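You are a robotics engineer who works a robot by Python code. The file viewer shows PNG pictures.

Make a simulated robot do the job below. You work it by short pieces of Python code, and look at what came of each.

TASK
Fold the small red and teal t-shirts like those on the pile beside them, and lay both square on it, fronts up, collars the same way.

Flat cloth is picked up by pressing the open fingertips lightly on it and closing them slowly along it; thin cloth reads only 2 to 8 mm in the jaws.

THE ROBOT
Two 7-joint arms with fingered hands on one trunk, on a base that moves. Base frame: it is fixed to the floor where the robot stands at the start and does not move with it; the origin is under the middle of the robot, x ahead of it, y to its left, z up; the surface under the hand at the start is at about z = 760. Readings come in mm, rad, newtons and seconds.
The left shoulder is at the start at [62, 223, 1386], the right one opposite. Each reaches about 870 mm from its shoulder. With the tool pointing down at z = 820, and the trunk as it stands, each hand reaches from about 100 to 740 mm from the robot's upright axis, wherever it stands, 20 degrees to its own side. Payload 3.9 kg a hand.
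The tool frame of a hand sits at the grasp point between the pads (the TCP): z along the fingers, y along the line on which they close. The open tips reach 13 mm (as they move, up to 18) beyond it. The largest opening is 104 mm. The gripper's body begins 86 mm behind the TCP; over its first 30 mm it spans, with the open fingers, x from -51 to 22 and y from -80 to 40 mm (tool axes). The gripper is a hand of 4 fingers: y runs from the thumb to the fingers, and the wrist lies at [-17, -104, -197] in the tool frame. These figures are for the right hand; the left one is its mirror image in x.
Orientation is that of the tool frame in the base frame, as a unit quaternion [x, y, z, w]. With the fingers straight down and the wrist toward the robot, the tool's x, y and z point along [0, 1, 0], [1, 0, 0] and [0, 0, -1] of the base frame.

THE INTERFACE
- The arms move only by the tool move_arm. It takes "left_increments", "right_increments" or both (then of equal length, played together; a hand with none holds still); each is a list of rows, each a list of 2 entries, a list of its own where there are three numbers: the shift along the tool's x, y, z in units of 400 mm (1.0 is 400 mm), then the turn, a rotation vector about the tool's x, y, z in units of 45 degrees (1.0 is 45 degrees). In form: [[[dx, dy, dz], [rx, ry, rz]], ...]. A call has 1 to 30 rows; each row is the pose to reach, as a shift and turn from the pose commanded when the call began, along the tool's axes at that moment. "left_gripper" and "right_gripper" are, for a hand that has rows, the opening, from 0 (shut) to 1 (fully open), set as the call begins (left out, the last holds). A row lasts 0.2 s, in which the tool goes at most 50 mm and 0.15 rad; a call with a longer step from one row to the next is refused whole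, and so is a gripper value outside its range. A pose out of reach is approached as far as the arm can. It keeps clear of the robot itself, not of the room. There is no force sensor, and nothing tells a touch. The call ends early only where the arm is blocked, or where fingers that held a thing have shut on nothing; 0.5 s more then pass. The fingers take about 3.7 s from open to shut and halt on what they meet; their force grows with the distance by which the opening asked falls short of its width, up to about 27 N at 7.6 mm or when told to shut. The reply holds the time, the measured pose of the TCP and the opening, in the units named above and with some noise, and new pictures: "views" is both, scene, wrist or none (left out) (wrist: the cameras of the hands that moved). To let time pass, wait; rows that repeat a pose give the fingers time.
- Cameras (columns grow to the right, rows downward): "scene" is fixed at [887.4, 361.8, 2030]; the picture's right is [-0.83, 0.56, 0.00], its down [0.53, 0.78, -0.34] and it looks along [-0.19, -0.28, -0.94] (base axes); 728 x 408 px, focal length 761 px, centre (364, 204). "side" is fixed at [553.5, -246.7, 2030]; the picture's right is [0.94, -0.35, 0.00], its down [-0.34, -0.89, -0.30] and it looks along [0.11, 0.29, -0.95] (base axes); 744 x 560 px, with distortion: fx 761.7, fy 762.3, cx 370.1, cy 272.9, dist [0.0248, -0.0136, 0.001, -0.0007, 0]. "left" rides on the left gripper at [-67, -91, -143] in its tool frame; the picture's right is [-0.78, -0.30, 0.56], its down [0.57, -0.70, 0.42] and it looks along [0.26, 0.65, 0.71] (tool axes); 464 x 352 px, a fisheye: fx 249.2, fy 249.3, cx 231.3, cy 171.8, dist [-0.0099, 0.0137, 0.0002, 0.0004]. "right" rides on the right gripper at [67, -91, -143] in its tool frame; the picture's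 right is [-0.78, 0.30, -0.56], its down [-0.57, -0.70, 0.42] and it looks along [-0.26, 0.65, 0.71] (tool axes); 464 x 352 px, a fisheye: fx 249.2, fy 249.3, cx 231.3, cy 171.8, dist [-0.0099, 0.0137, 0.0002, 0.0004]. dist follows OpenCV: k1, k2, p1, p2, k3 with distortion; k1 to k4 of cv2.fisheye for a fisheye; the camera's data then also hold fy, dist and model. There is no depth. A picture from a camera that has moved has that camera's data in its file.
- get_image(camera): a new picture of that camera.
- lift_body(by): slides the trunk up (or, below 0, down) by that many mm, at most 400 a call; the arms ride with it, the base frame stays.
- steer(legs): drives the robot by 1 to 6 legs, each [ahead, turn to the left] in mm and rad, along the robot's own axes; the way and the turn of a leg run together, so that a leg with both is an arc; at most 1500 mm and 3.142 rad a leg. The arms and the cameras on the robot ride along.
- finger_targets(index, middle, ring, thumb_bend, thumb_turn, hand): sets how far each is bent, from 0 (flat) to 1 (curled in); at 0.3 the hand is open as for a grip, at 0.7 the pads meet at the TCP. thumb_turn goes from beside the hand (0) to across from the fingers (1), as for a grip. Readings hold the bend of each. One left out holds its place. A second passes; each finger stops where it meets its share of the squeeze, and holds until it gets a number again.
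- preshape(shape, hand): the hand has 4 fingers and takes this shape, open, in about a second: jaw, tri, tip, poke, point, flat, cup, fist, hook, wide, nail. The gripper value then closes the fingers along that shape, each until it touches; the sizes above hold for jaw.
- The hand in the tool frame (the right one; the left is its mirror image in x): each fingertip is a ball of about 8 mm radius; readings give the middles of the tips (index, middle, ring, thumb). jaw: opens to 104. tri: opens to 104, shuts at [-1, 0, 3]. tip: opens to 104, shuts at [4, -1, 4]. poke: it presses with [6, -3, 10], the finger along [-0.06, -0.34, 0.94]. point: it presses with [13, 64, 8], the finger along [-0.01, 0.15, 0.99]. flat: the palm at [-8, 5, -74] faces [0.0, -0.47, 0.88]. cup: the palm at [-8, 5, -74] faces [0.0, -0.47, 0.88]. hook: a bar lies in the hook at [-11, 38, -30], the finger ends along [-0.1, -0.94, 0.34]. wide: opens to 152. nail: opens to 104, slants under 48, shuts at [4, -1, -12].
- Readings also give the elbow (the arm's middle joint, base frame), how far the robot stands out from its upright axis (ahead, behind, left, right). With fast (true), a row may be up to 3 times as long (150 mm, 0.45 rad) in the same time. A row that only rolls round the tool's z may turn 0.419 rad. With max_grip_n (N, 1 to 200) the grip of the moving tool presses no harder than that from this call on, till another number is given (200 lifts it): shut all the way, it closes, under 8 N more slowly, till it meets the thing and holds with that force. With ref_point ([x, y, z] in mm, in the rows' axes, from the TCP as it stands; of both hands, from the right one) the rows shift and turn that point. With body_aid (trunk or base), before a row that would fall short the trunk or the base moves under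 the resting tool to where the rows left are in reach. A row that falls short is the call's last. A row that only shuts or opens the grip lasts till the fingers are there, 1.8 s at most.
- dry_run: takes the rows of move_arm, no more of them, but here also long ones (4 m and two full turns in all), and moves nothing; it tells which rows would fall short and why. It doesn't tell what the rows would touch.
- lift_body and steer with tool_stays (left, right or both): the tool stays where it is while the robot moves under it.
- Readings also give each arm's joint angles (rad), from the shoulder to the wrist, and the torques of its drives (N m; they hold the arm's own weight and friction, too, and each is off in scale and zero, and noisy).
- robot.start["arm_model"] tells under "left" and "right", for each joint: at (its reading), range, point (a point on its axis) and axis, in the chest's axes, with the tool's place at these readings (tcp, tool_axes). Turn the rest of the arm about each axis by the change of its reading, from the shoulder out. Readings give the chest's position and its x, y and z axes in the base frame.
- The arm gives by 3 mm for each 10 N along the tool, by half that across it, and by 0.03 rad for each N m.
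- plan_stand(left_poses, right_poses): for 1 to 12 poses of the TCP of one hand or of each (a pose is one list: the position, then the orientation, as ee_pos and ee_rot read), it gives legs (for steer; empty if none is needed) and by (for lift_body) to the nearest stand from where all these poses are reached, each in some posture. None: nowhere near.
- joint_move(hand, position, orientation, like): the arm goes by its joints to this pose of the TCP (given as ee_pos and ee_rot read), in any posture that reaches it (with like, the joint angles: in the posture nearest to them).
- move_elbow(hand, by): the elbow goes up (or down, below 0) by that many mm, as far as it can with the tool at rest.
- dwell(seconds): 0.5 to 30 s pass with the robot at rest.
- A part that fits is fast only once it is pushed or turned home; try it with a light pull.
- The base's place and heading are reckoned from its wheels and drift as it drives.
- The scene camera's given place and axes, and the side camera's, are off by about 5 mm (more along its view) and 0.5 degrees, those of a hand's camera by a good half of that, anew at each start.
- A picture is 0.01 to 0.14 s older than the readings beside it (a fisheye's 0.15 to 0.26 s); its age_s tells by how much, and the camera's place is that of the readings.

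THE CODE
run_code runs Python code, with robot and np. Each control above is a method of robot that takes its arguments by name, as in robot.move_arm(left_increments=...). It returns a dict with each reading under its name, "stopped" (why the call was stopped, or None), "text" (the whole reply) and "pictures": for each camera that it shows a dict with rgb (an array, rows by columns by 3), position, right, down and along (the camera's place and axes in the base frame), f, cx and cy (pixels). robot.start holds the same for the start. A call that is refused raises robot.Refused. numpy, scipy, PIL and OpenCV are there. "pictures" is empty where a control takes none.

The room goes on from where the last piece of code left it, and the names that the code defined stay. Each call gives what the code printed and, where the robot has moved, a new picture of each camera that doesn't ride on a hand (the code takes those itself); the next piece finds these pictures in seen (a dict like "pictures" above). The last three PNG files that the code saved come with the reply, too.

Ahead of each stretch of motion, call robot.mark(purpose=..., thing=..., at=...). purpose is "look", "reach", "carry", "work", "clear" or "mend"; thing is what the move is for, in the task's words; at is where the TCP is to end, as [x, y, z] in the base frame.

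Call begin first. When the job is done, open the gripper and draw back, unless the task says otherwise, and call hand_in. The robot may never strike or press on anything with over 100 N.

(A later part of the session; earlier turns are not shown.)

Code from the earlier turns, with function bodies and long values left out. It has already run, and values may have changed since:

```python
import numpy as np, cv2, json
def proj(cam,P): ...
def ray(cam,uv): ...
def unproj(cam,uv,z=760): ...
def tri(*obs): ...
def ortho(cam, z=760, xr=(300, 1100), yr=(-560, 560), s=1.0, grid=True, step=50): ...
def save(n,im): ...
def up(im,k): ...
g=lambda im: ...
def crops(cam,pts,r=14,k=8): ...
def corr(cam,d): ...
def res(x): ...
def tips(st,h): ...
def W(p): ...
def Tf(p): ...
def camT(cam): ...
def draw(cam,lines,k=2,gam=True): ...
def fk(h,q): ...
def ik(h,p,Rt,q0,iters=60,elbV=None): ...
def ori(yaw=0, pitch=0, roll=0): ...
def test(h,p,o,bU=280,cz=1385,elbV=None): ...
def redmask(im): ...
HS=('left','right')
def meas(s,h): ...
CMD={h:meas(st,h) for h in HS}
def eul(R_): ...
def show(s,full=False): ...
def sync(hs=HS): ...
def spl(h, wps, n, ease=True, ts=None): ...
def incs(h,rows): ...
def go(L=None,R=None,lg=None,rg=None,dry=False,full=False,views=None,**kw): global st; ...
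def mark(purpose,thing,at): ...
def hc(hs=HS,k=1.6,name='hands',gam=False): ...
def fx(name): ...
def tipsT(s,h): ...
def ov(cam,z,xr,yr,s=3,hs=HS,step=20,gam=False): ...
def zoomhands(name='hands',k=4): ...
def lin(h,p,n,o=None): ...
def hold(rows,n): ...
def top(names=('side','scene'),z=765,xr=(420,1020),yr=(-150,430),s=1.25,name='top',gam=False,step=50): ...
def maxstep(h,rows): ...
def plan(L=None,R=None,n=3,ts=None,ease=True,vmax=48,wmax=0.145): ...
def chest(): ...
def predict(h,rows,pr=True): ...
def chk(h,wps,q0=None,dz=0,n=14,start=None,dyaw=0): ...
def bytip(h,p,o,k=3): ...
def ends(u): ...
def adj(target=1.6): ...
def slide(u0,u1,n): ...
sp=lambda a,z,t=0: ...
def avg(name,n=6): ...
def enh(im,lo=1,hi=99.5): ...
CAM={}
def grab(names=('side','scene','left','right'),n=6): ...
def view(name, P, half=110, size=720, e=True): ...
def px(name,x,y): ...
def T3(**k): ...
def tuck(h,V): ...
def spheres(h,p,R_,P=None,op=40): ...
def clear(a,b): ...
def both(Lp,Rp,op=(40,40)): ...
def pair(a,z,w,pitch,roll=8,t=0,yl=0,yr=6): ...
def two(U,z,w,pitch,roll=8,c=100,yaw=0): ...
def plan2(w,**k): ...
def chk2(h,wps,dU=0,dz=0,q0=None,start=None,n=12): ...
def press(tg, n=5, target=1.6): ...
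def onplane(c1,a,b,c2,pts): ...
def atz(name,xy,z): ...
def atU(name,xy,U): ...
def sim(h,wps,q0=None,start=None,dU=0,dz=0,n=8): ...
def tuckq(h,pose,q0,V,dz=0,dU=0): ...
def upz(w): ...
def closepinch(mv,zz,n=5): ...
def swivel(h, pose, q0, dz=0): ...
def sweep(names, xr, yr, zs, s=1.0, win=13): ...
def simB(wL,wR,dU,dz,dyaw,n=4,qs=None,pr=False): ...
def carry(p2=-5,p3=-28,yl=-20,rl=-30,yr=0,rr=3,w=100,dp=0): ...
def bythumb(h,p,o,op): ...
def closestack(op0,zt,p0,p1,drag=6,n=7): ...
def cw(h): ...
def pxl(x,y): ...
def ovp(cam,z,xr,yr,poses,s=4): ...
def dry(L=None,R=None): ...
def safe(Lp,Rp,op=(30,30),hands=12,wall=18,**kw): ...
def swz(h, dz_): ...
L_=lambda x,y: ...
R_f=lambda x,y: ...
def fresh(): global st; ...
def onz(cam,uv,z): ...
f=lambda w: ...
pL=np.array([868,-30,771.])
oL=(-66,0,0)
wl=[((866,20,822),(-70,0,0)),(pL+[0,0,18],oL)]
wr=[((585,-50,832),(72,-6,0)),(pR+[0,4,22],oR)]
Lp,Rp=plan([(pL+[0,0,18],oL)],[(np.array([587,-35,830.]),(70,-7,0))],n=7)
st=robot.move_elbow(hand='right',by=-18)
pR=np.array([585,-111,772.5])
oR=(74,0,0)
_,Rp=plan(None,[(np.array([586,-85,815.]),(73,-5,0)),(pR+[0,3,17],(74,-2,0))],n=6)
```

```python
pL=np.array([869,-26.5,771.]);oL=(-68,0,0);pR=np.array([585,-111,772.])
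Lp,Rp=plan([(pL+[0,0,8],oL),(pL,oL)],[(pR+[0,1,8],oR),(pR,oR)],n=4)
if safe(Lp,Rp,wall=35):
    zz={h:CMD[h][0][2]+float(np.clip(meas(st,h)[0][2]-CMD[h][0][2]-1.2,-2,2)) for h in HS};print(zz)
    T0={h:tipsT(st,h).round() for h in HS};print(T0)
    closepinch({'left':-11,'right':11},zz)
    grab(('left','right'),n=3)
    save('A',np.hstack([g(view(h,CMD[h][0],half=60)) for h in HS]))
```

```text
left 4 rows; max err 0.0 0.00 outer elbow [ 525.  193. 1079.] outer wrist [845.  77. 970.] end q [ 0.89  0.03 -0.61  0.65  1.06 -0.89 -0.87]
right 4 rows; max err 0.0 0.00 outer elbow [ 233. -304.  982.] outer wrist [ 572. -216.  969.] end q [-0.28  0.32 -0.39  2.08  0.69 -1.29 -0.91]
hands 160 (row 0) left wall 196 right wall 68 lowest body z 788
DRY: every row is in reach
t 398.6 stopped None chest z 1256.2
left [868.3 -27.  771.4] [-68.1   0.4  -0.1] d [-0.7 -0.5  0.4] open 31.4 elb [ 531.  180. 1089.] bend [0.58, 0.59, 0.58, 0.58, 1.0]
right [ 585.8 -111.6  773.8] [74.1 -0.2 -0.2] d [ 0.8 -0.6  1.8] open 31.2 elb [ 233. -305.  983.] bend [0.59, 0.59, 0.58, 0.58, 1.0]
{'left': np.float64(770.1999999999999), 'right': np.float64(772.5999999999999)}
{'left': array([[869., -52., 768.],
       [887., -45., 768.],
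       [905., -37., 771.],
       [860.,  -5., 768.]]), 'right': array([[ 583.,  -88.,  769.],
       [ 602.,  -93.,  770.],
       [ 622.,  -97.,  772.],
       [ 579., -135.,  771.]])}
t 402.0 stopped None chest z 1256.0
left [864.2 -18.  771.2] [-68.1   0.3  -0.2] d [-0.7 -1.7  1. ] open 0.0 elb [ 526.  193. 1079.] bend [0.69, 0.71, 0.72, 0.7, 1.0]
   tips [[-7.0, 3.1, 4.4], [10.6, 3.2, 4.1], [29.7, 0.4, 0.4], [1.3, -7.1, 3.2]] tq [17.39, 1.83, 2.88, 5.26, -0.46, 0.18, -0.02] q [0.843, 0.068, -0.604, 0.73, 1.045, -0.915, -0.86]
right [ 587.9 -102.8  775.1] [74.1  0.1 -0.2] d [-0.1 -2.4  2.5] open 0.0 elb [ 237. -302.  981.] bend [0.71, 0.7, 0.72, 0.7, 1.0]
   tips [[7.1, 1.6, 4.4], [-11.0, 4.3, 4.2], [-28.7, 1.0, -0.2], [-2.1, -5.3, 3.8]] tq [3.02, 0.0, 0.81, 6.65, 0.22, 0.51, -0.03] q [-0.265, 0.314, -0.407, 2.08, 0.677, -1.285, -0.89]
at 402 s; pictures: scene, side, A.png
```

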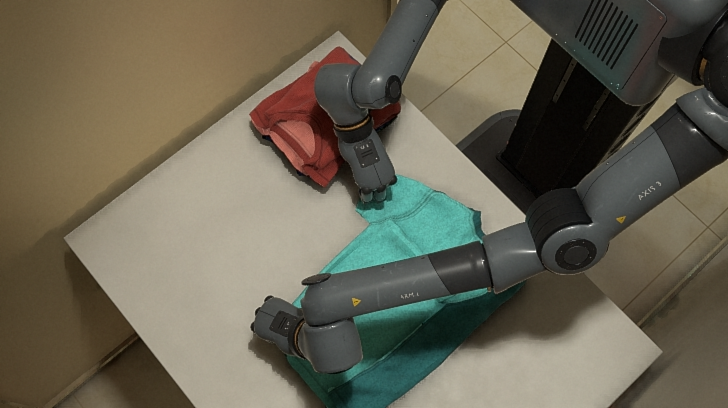

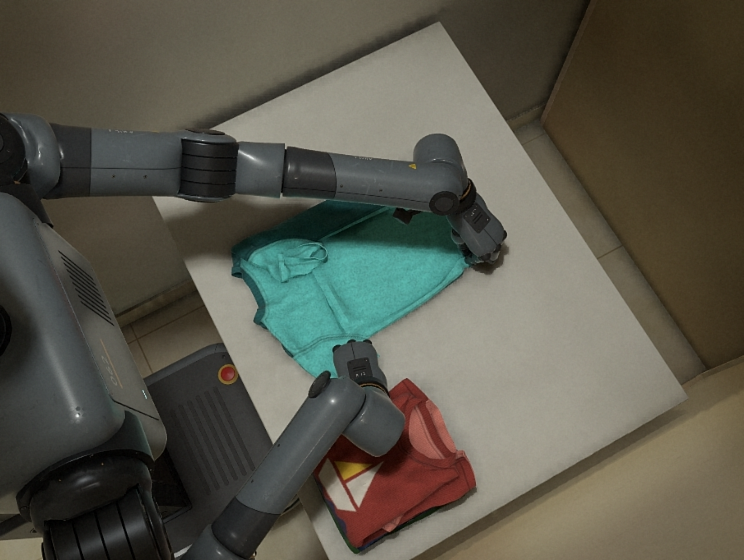

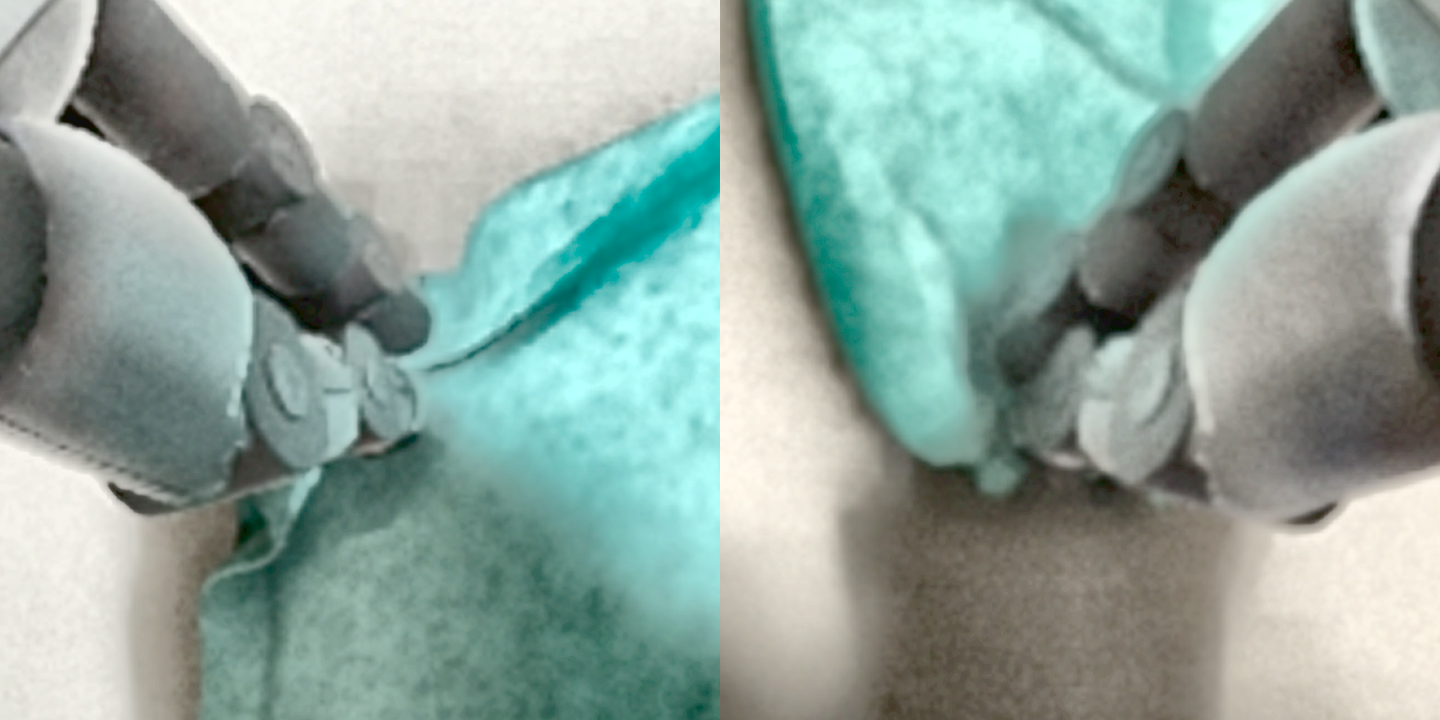

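```python
wl=[((865,-6,796),(-69,8,0)),((866,12,807),(-71,18,0)),((866,28,803),(-72,26,0)),((866,38,795),(-73,30,0))]
wr=[((587,-78,822),(75,-5,0)),((586,-5,855),(77,-15,0)),((585,55,838),(79,-26,0)),((585,88,808),(80,-33,0))]
Lp,Rp=plan(f(wl),f(wr),n=12,ts=[0.23,0.52,0.8,1])
mark('work','teal t-shirt, fold the right side in',wr[-1][0])
if safe(Lp,Rp,op=(2,2),wall=30):
    grab(n=3)
    save('A',np.hstack([g(up(CAM[h]['rgb'],1.7)) for h in HS]))
    save('B',np.hstack([g(ortho(CAM[c],z=772,xr=(440,940),yr=(-100,300),s=1.7)) for c in('side','scene')]))
```

```text
left 12 rows; max err 0.0 0.00 outer elbow [ 497.  251. 1050.] outer wrist [827. 223. 913.] end q [ 0.71  0.2  -0.23  0.74  1.58 -1.07 -1.56]
right 12 rows; max err 0.0 0.00 outer elbow [ 239. -300.  980.] outer wrist [ 576. -203.  977.] end q [ 0.31 -0.09 -0.96  1.56  0.22 -1.72 -0.29]
hands 36 (row 11) left wall 138 right wall 70 lowest body z 791
DRY: every row is in reach
t 404.8 stopped None chest z 1255.7
left [866.1  37.1 794. ] [-72.7  30.3  -0.5] d [ 0.1 -0.9 -1. ] open 0.0 elb [ 508.  246. 1060.] bend [0.7, 0.71, 0.72, 0.7, 1.0]
right [585.   87.2 807.2] [ 80.1 -33.1  -0.2] d [ 0.  -0.8 -0.8] open 0.0 elb [ 461. -215. 1015.] bend [0.71, 0.7, 0.72, 0.7, 1.0]
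at 405 s; pictures: scene, side, A.png, B.png
```

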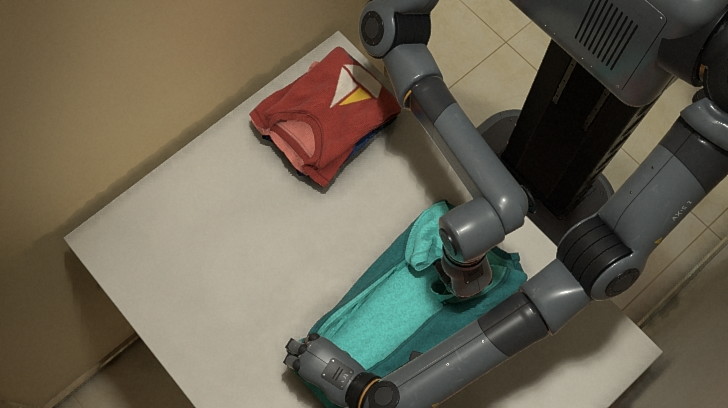

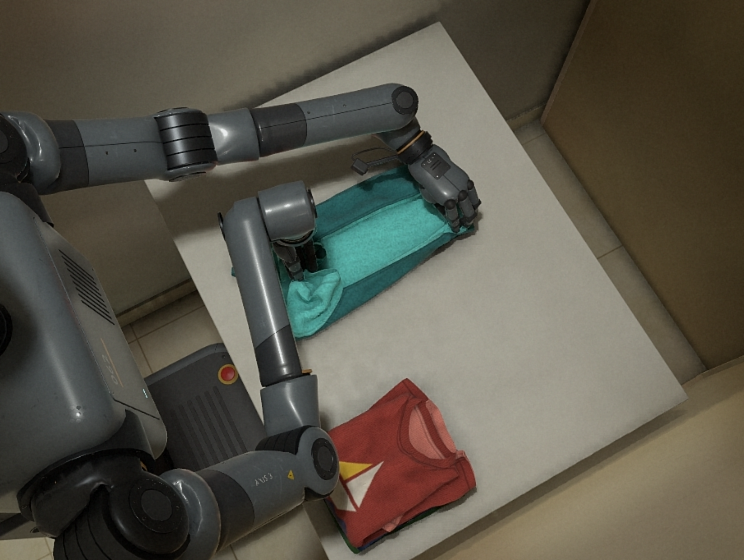

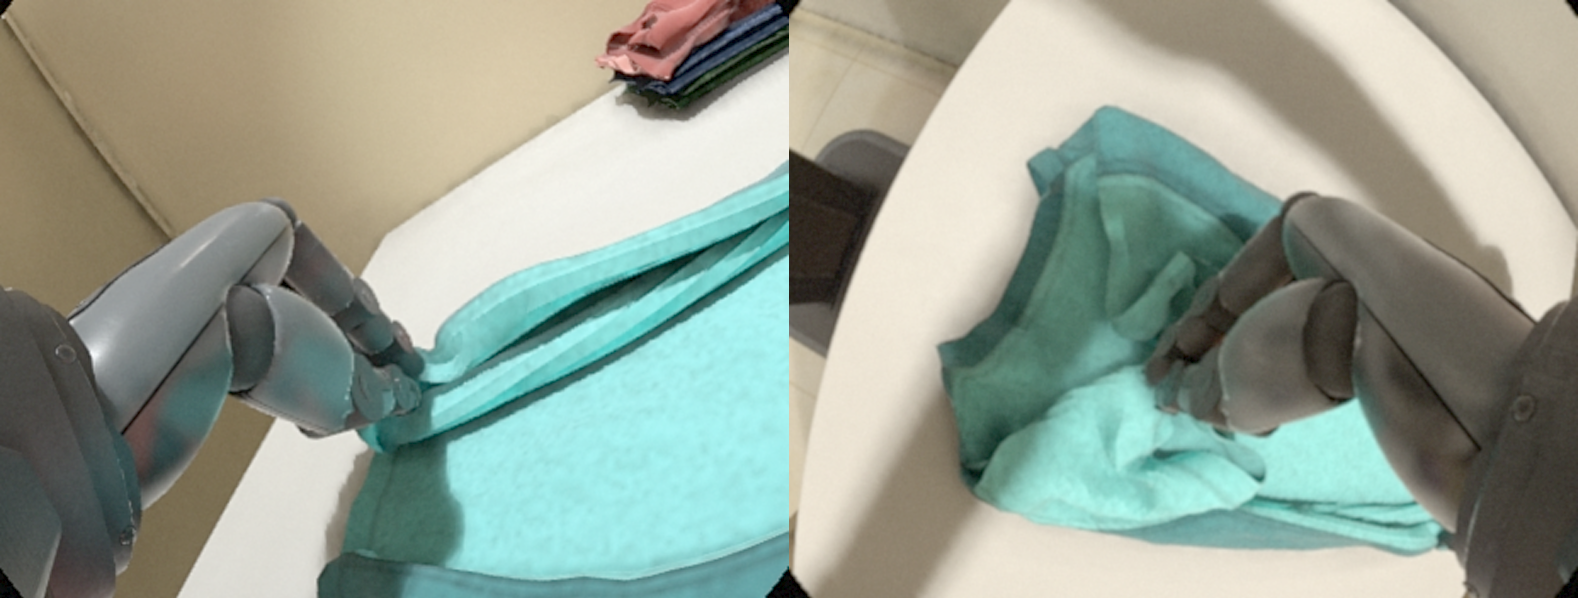

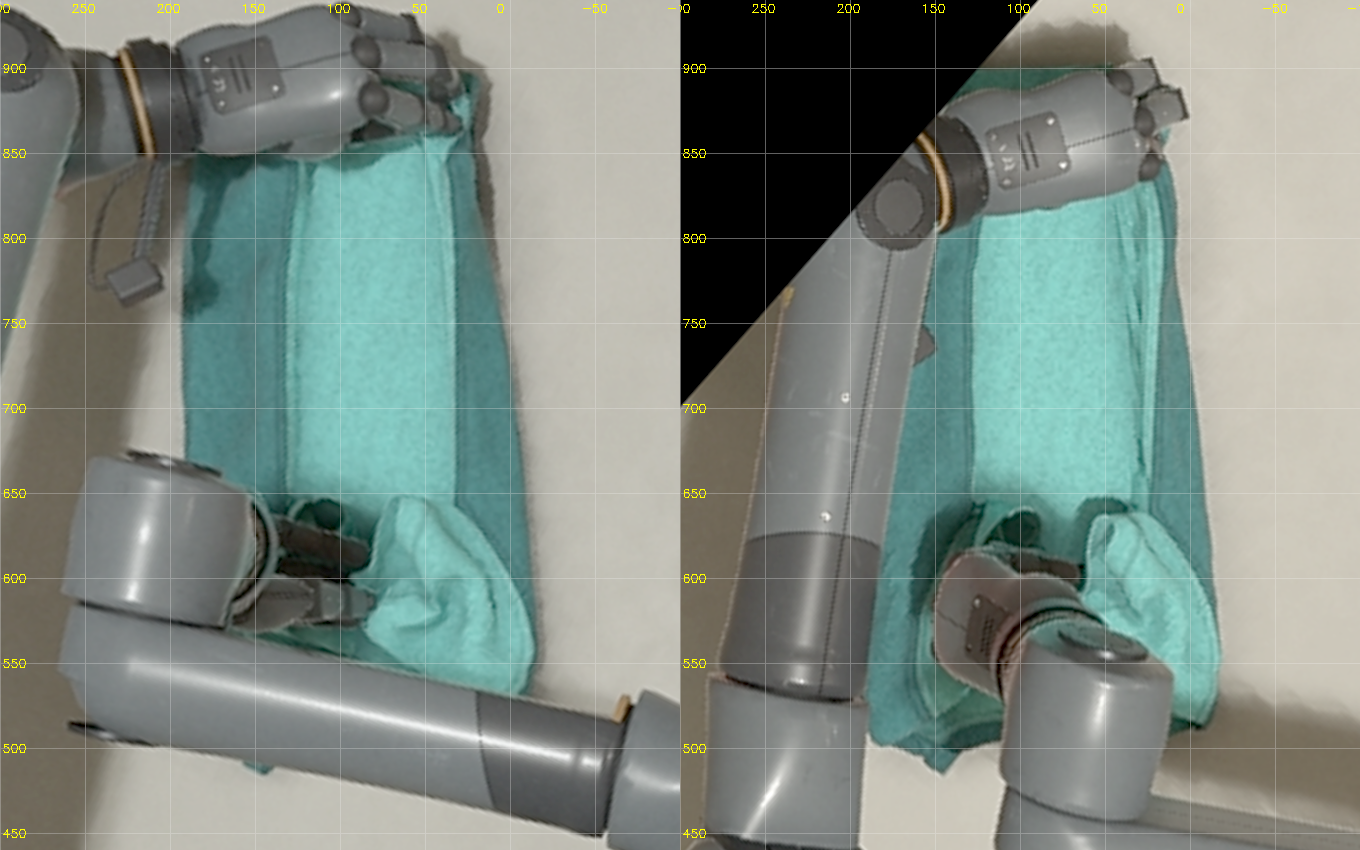

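```python
Lp,Rp=plan([(np.array([866,33,794.]),(-73,30,0))],[(np.array([584,135,806.]),(80,-17,0))],n=5)
mark('work','teal t-shirt, fold the right side in',[584,135,806])
if safe(Lp,Rp,op=(2,2),wall=30):
    grab(n=3)
    save('A',np.hstack([g(up(CAM[h]['rgb'],1.7)) for h in HS]))
    save('B',np.hstack([g(ortho(CAM[c],z=772,xr=(440,940),yr=(-100,300),s=1.7)) for c in('side','scene')]))
```

```text
left 5 rows; max err 0.0 0.00 outer elbow [ 506.  248. 1057.] outer wrist [827. 223. 913.] end q [ 0.7   0.19 -0.23  0.75  1.57 -1.06 -1.56]
right 5 rows; max err 0.0 0.00 outer elbow [ 442. -225. 1004.] outer wrist [ 593.   90. 1025.] end q [ 0.48  0.14 -1.15  1.69  0.51 -1.36 -0.06]
hands 38 (row 0) left wall 141 right wall 144 lowest body z 796
DRY: every row is in reach
t 406.5 stopped None chest z 1255.7
left [865.9  32.6 793.5] [-72.8  30.1  -0.5] d [-0.1 -0.4 -0.5] open 0.0 elb [ 508.  244. 1060.] bend [0.7, 0.71, 0.72, 0.7, 1.0]
right [583.2 134.1 805.5] [ 80.3 -17.1   0.1] d [-0.8 -0.9 -0.5] open 0.0 elb [ 441. -225. 1004.] bend [0.71, 0.7, 0.72, 0.7, 1.0]
at 407 s; pictures: scene, side, A.png, B.png
```

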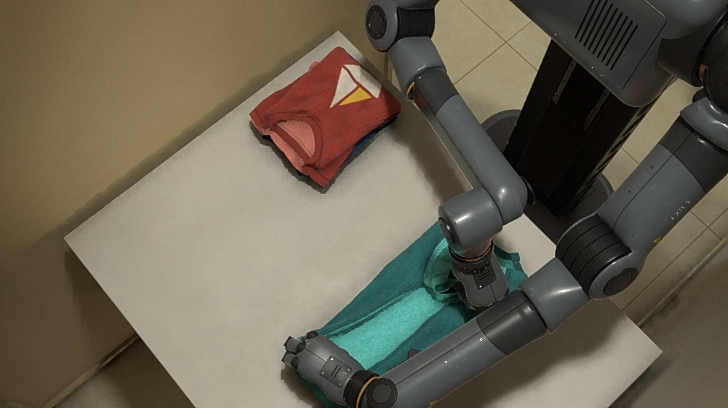

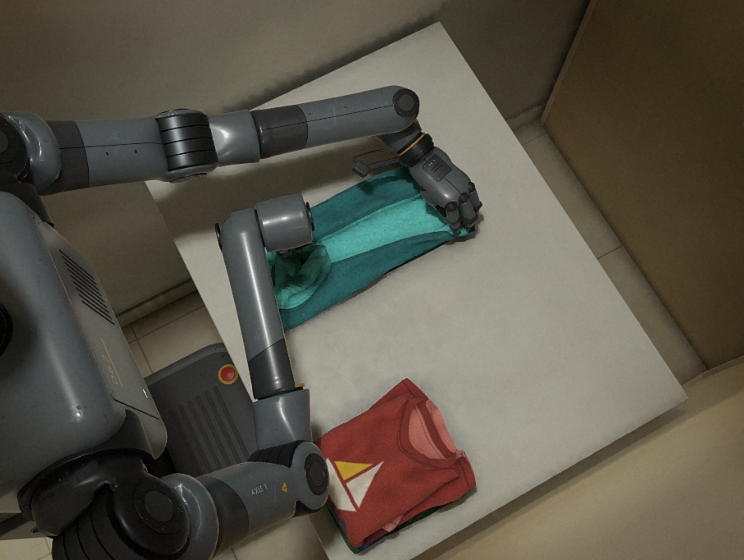

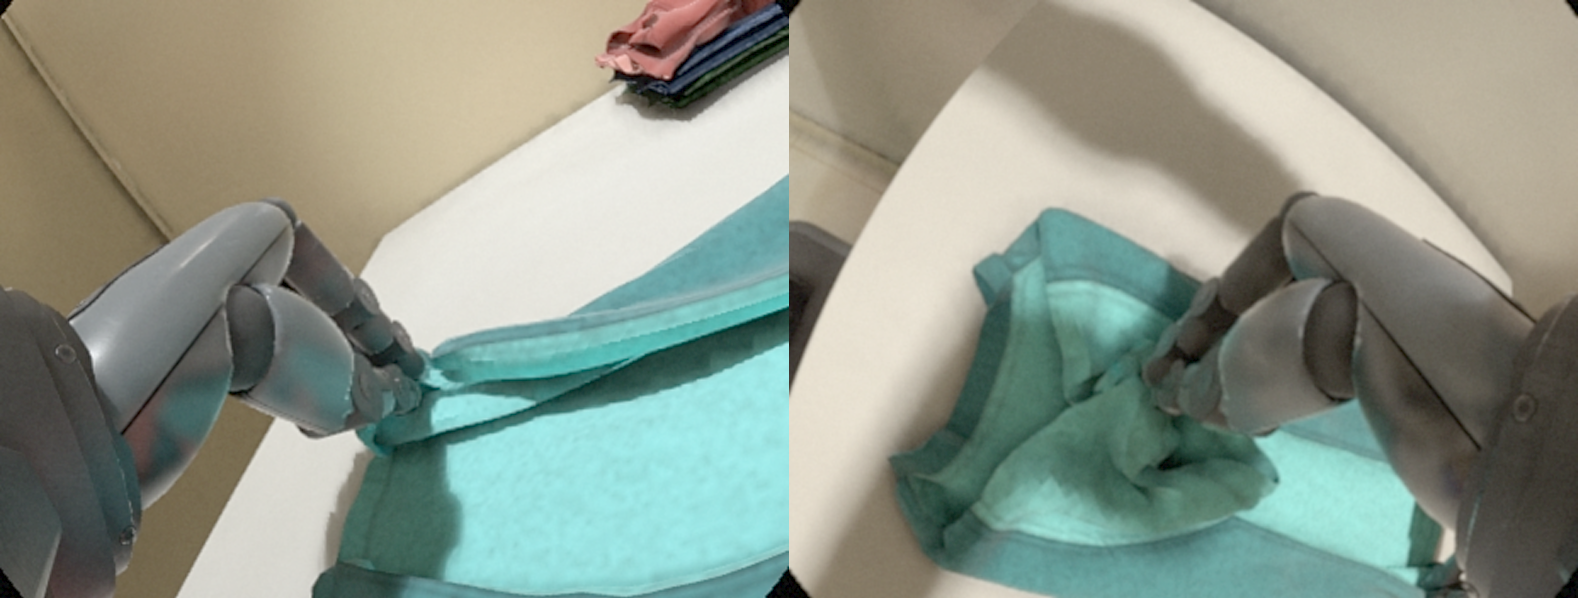

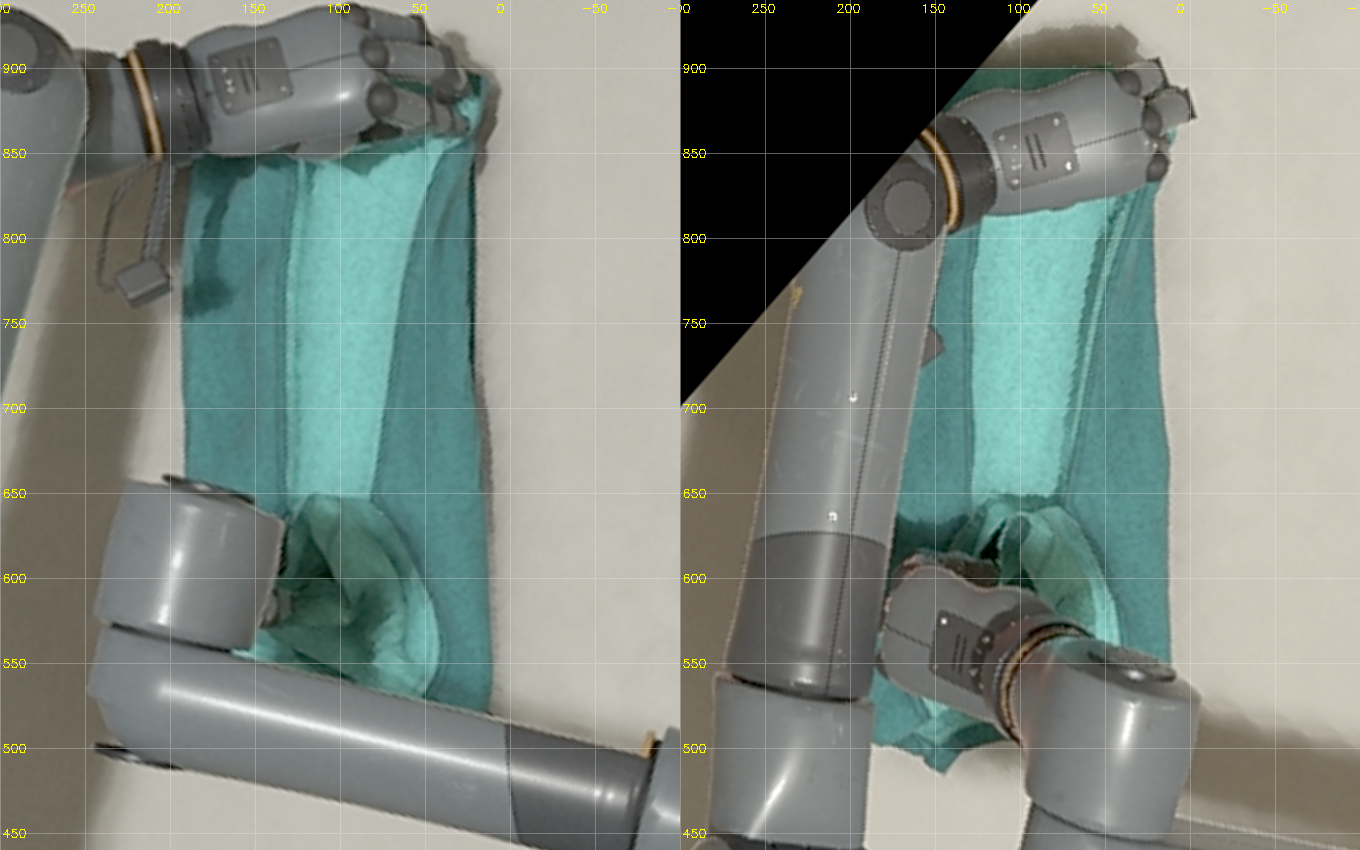

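```python
mark('work','teal t-shirt, smooth the right flap',[866,115,805])
L1=lin('left',np.array([866,35,794.]),3,(-73,18,0));R1=lin('right',np.array([584,137,803.]),3,(80,-12,0))
sv=dict(CMD);CMD['left']=L1[-1];CMD['right']=R1[-1]
wl=[((866,52,789),(-73,-2,0)),((866,85,791),(-73,-14,0)),((866,110,803),(-70,-14,0)),((866,122,826),(-62,-10,0))]
wr=[((584,150,799),(80,-6,0)),((584,170,800),(80,-4,0)),((586,182,815),(77,-4,0)),((594,180,842),(70,-4,0))]
L2,R2=plan(f(wl),f(wr),n=9,ts=[0.33,0.62,0.82,1])
CMD.update(sv)
if safe(L1+L2,R1+R2,lg=0.3,rg=0.3):
    grab(n=3)
    save('A',np.hstack([g(up(CAM[h]['rgb'],1.7)) for h in HS]))
    save('B',np.hstack([g(ortho(CAM[c],z=772,xr=(440,940),yr=(-100,300),s=1.7)) for c in('side','scene')]))
```

```text
left 13 rows; max err 0.0 0.00 outer elbow [ 511.  285. 1072.] outer wrist [829. 211. 925.] end q [ 0.73  0.37 -0.58  1.12  0.96 -1.2  -0.63]
right 13 rows; max err 0.0 0.00 outer elbow [ 422. -244.  994.] outer wrist [ 587.   65. 1007.] end q [ 0.39  0.1  -1.11  1.75  0.35 -1.23  0.08]
hands 41 (row 0) left wall 104 right wall 125 lowest body z 793
DRY: every row is in reach
t 409.7 stopped None chest z 1255.2
left [866.2 121.8 825.3] [-62.4  -9.9  -0.2] d [ 0.2 -0.2 -0.7] open 32.7 elb [ 512.  286. 1073.] bend [0.58, 0.58, 0.58, 0.57, 1.0]
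right [593.3 178.9 841.6] [70.3 -4.   0.1] d [-0.7 -1.1 -0.4] open 30.0 elb [ 439. -230. 1002.] bend [0.58, 0.57, 0.58, 0.58, 1.0]
at 410 s; pictures: scene, side, A.png, B.png
```

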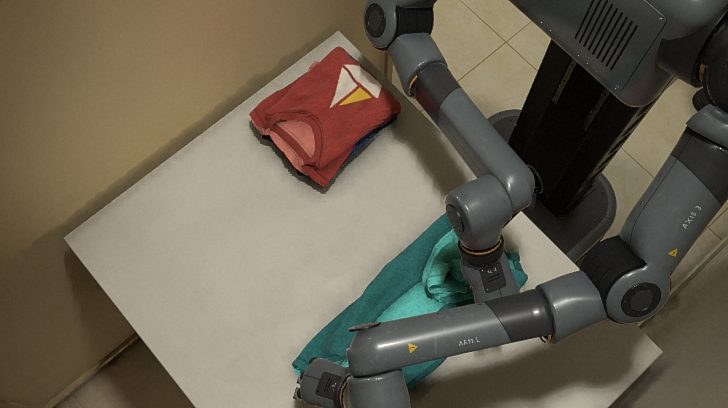

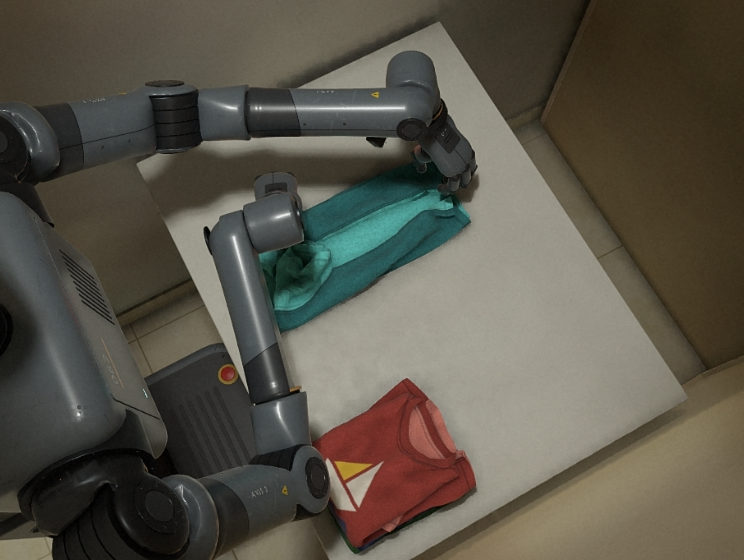

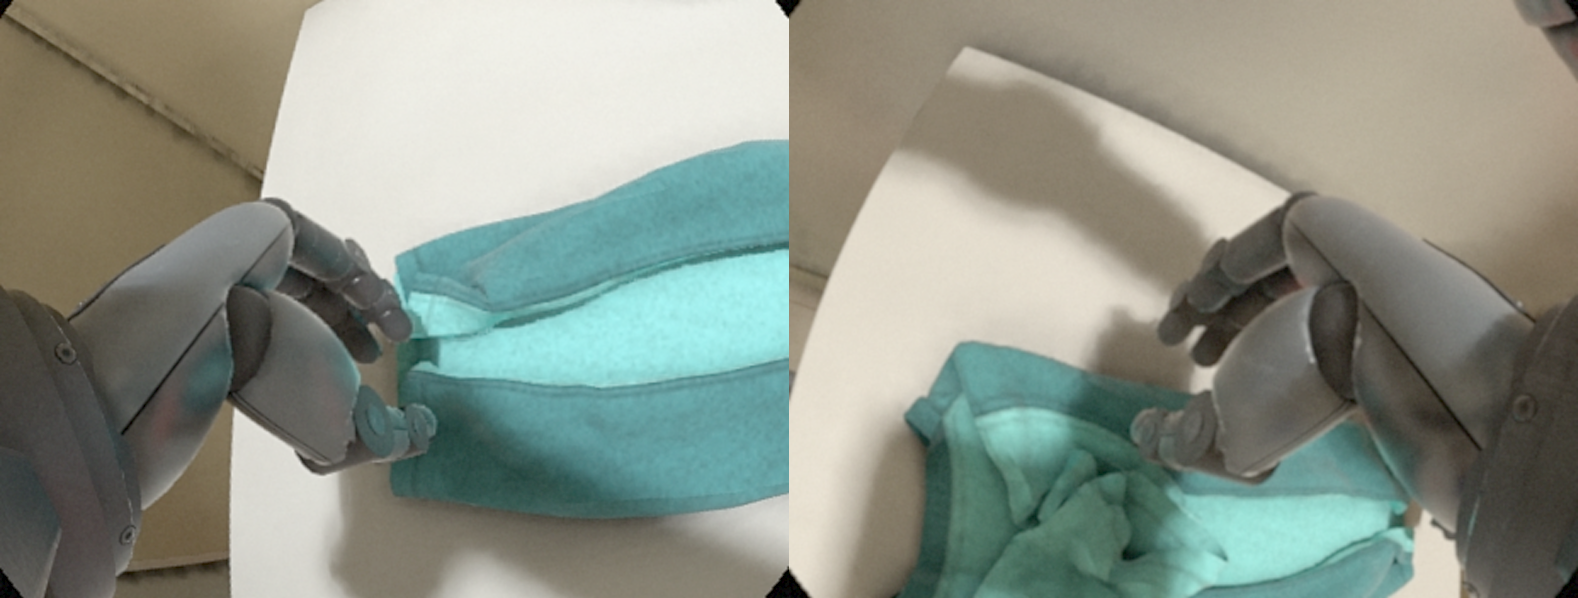

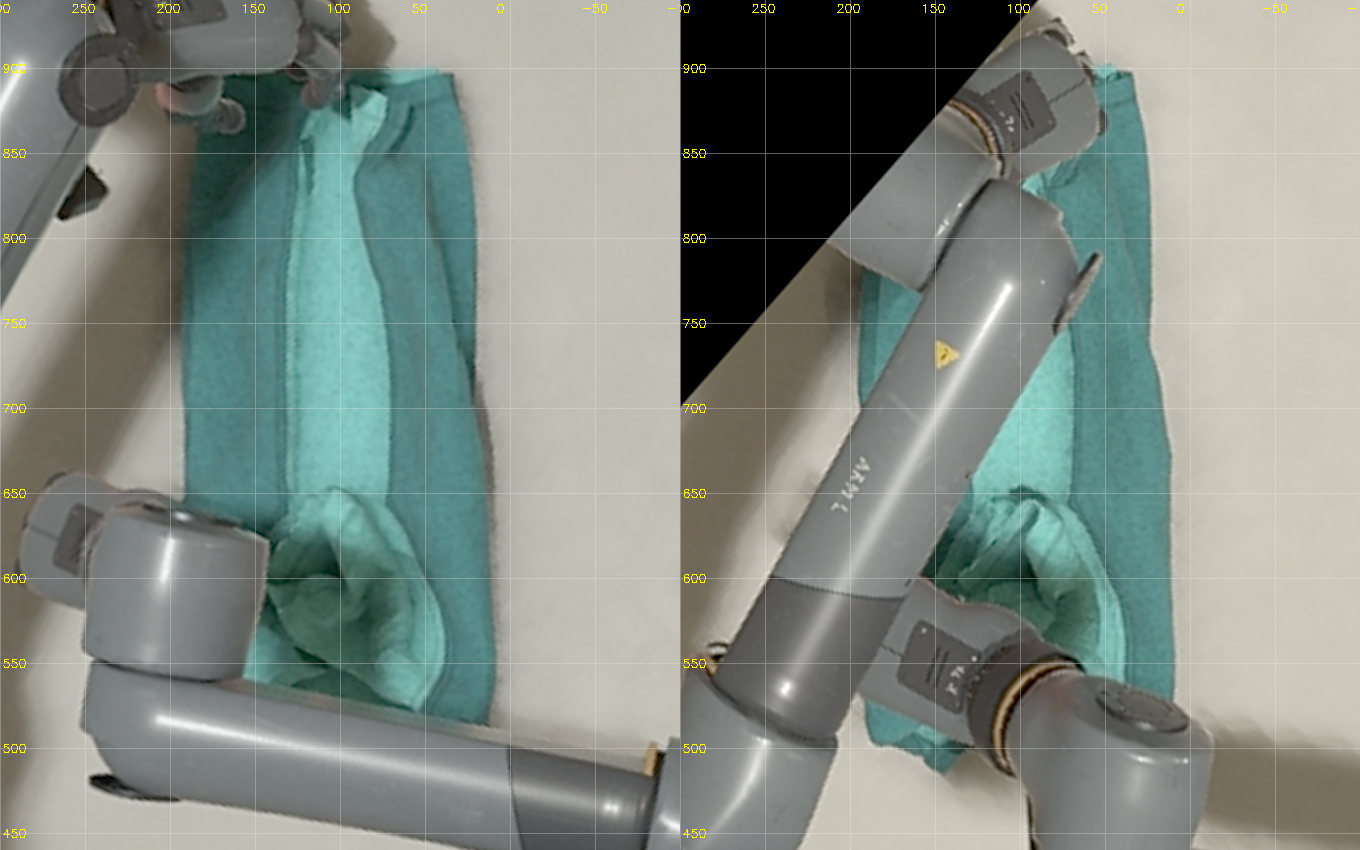

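```python
pL=np.array([870,160,775.]);oL=(-15,1,-8);pR=np.array([870,57,775.]);oR=(15,1,8)
mark('reach','teal t-shirt, hem',pL)
st=robot.lift_body(by=88);show(st);sync()
wl=[((868,155,880),(-35,-4,-4)),((870,161,835),(-18,0,-7)),(pL+[0,0,28],oL)]
wr=[((715,100,915),(42,-2,3)),((835,58,855),(20,0,7)),(pR+[0,0,28],oR)]
Lp,Rp=plan(f(wl),f(wr),n=11,ts=[0.42,0.8,1])
if safe(Lp,Rp,hands=8,lg=0.32,rg=0.32):
    grab(n=3)
    save('A',np.hstack([g(enh(ov(CAM['left'],774,(810,930),(100,220),s=6,hs=['left']))),g(enh(ov(CAM['right'],774,(810,930),(0,120),s=6,hs=['right'])))]))
    save('B',np.hstack([g(ortho(CAM[c],z=775,xr=(440,940),yr=(-50,260),s=1.9)) for c in('side','scene')]))
```

```text
t 411.3 stopped None chest z 1343.6
left [865.9 121.8 912. ] [-62.1 -10.   -0.3] d [-0.1 -0.2 86. ] open 32.7 elb [ 511.  286. 1161.] bend [0.58, 0.58, 0.58, 0.57, 1.0]
right [593.9 179.3 928.9] [70.4 -4.2  0.1] d [-0.1 -0.7 86.9] open 30.0 elb [ 440. -230. 1091.] bend [0.58, 0.57, 0.58, 0.58, 1.0]
left 11 rows; max err 0.0 0.00 outer elbow [ 478.  302. 1134.] outer wrist [ 800.  234. 1064.] end q [ 0.46  0.26 -0.46  1.02  0.54 -0.67  0.08]
right 11 rows; max err 0.0 0.00 outer elbow [ 432. -251. 1088.] outer wrist [ 747.  -16. 1052.] end q [ 0.72 -0.08 -0.78  0.59  0.19 -0.52  0.7 ]
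hands 14 (row 10) left wall 87 right wall 118 lowest body z 817
DRY: every row is in reach
t 414.1 stopped None chest z 1343.1
left [870.5 159.4 804.5] [-15.1   1.4  -7.8] d [ 0.5 -0.6  1.5] open 34.0 elb [ 446.  271. 1102.] bend [0.57, 0.57, 0.57, 0.56, 1.0]
right [869.6  55.9 803.7] [14.9  1.2  8. ] d [-0.4 -1.1  0.7] open 31.9 elb [ 499. -170. 1137.] bend [0.57, 0.57, 0.57, 0.58, 1.0]
at 414 s; pictures: scene, side, A.png, B.png
```

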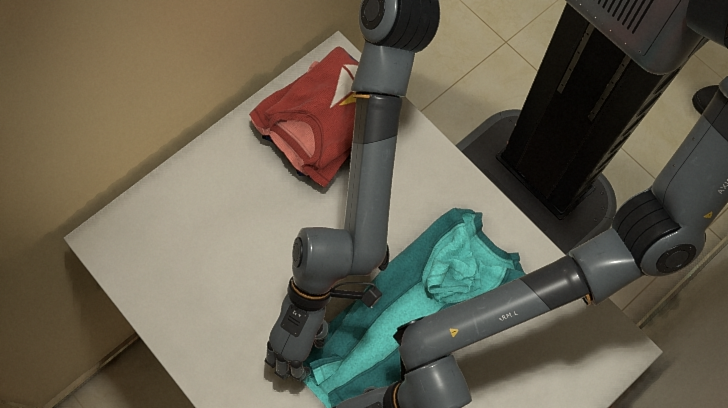

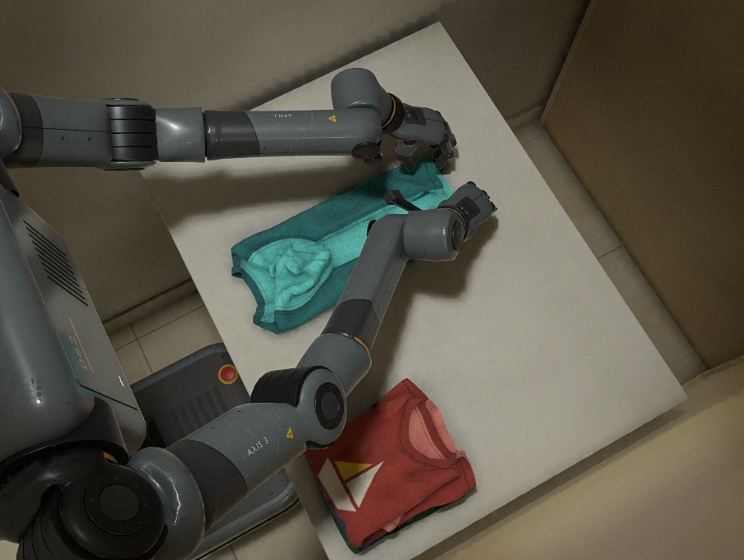

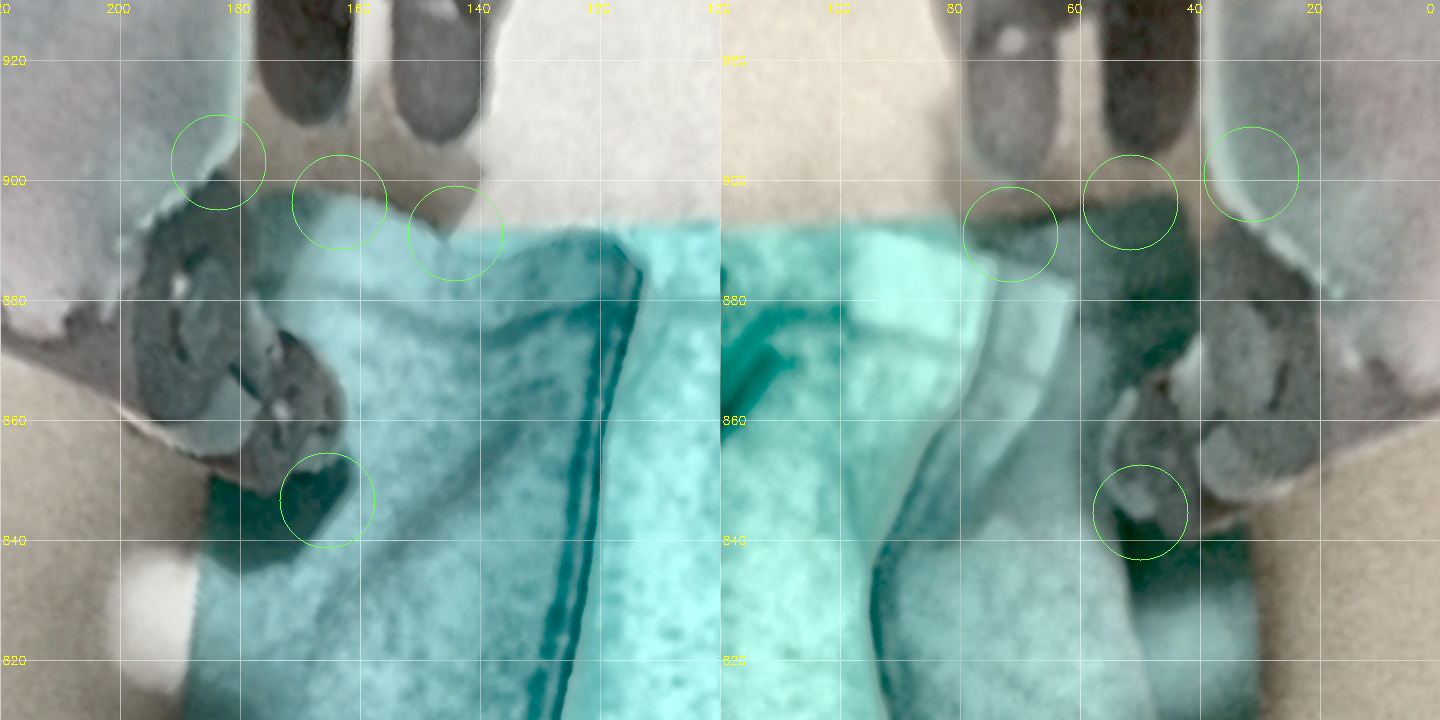

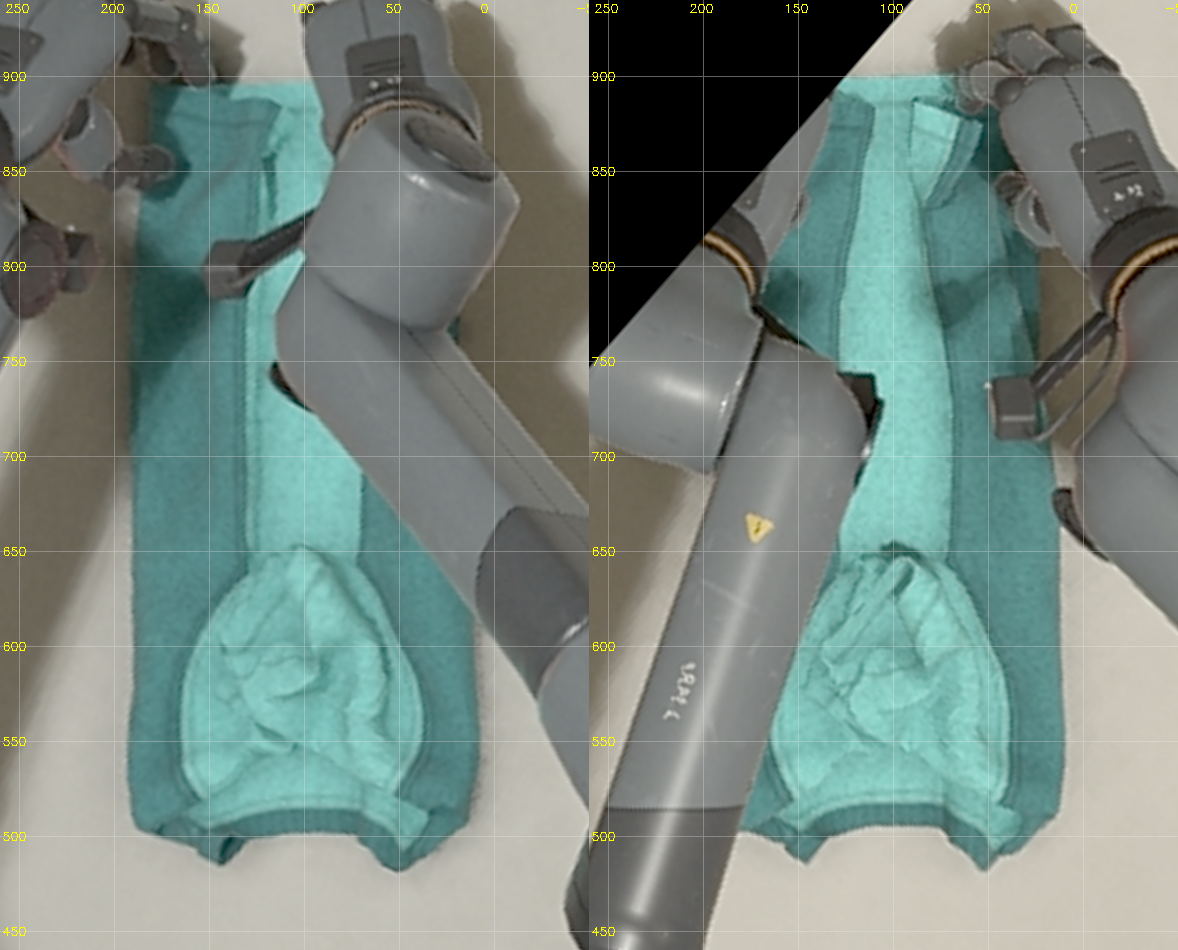

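```python
pL=np.array([866,159,775.5]);pR=np.array([866,58,775.5])
Lp,Rp=plan([(pL+[0,0,12],oL),(pL,oL)],[(pR+[0,0,12],oR),(pR,oR)],n=4)
if safe(Lp,Rp,hands=8):
    zz={h:CMD[h][0][2]+float(np.clip(meas(st,h)[0][2]-CMD[h][0][2]-1.4,-2,2)) for h in HS};print(zz)
    T0={h:tipsT(st,h).round() for h in HS};print(T0)
    closepinch({'left':-12,'right':-12},zz)
    grab(('left','right'),n=3)
    save('A',np.hstack([g(view(h,CMD[h][0],half=60)) for h in HS]))
```

```text
left 4 rows; max err 0.0 0.00 outer elbow [ 446.  270. 1102.] outer wrist [776. 230. 990.] end q [ 0.49  0.23 -0.47  0.9   0.57 -0.59  0.04]
right 4 rows; max err 0.0 0.00 outer elbow [ 499. -164. 1140.] outer wrist [776. -13. 990.] end q [ 0.87 -0.15 -1.25  0.25  0.58 -0.29  0.86]
hands 12 (row 2) left wall 119 right wall 205 lowest body z 789
DRY: every row is in reach
t 415.4 stopped None chest z 1344.0
left [866.7 158.5 777.3] [-15.1   1.4  -7.8] d [ 0.7 -0.5  1.8] open 34.0 elb [ 452.  262. 1105.] bend [0.57, 0.58, 0.57, 0.56, 1.0]
right [865.7  57.9 777.6] [15.   1.5  8.1] d [-0.3 -0.1  2.1] open 32.1 elb [ 501. -132. 1154.] bend [0.57, 0.57, 0.57, 0.58, 1.0]
{'left': np.float64(775.9), 'right': np.float64(776.2)}
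{'left': array([[887., 143., 775.],
       [892., 162., 773.],
       [899., 183., 774.],
       [843., 165., 773.]]), 'right': array([[887.,  74., 776.],
       [891.,  54., 772.],
       [897.,  34., 774.],
       [841.,  52., 774.]])}
t 418.9 stopped None chest z 1343.9
left [855.2 162.  777.3] [-15.1   1.4  -7.8] d [ 0.8 -0.1  1.4] open 0.0 elb [ 439.  269. 1097.] bend [0.72, 0.71, 0.72, 0.72, 1.0]
   tips [[-6.4, -1.8, 2.0], [11.6, 3.4, 6.1], [29.5, -0.2, -0.1], [3.3, -2.5, 1.0]] tq [14.91, 2.51, 3.0, 6.8, -0.65, 0.61, 0.01] q [0.429, 0.241, -0.459, 0.979, 0.532, -0.602, 0.054]
right [854.2  54.4 778.5] [14.8  1.4  8. ] d [-0.2 -0.5  2.3] open 0.0 elb [ 496. -171. 1136.] bend [0.72, 0.7, 0.72, 0.7, 1.0]
   tips [[6.4, -2.6, 1.7], [-11.3, 6.8, 5.5], [-30.2, 0.6, -0.3], [-3.8, -2.9, 2.6]] tq [9.95, -1.01, 3.52, 4.13, -0.36, 0.2, -0.12] q [0.742, 0.005, -1.124, 0.586, 0.272, -0.426, 0.981]
at 419 s; pictures: scene, side, A.png
```

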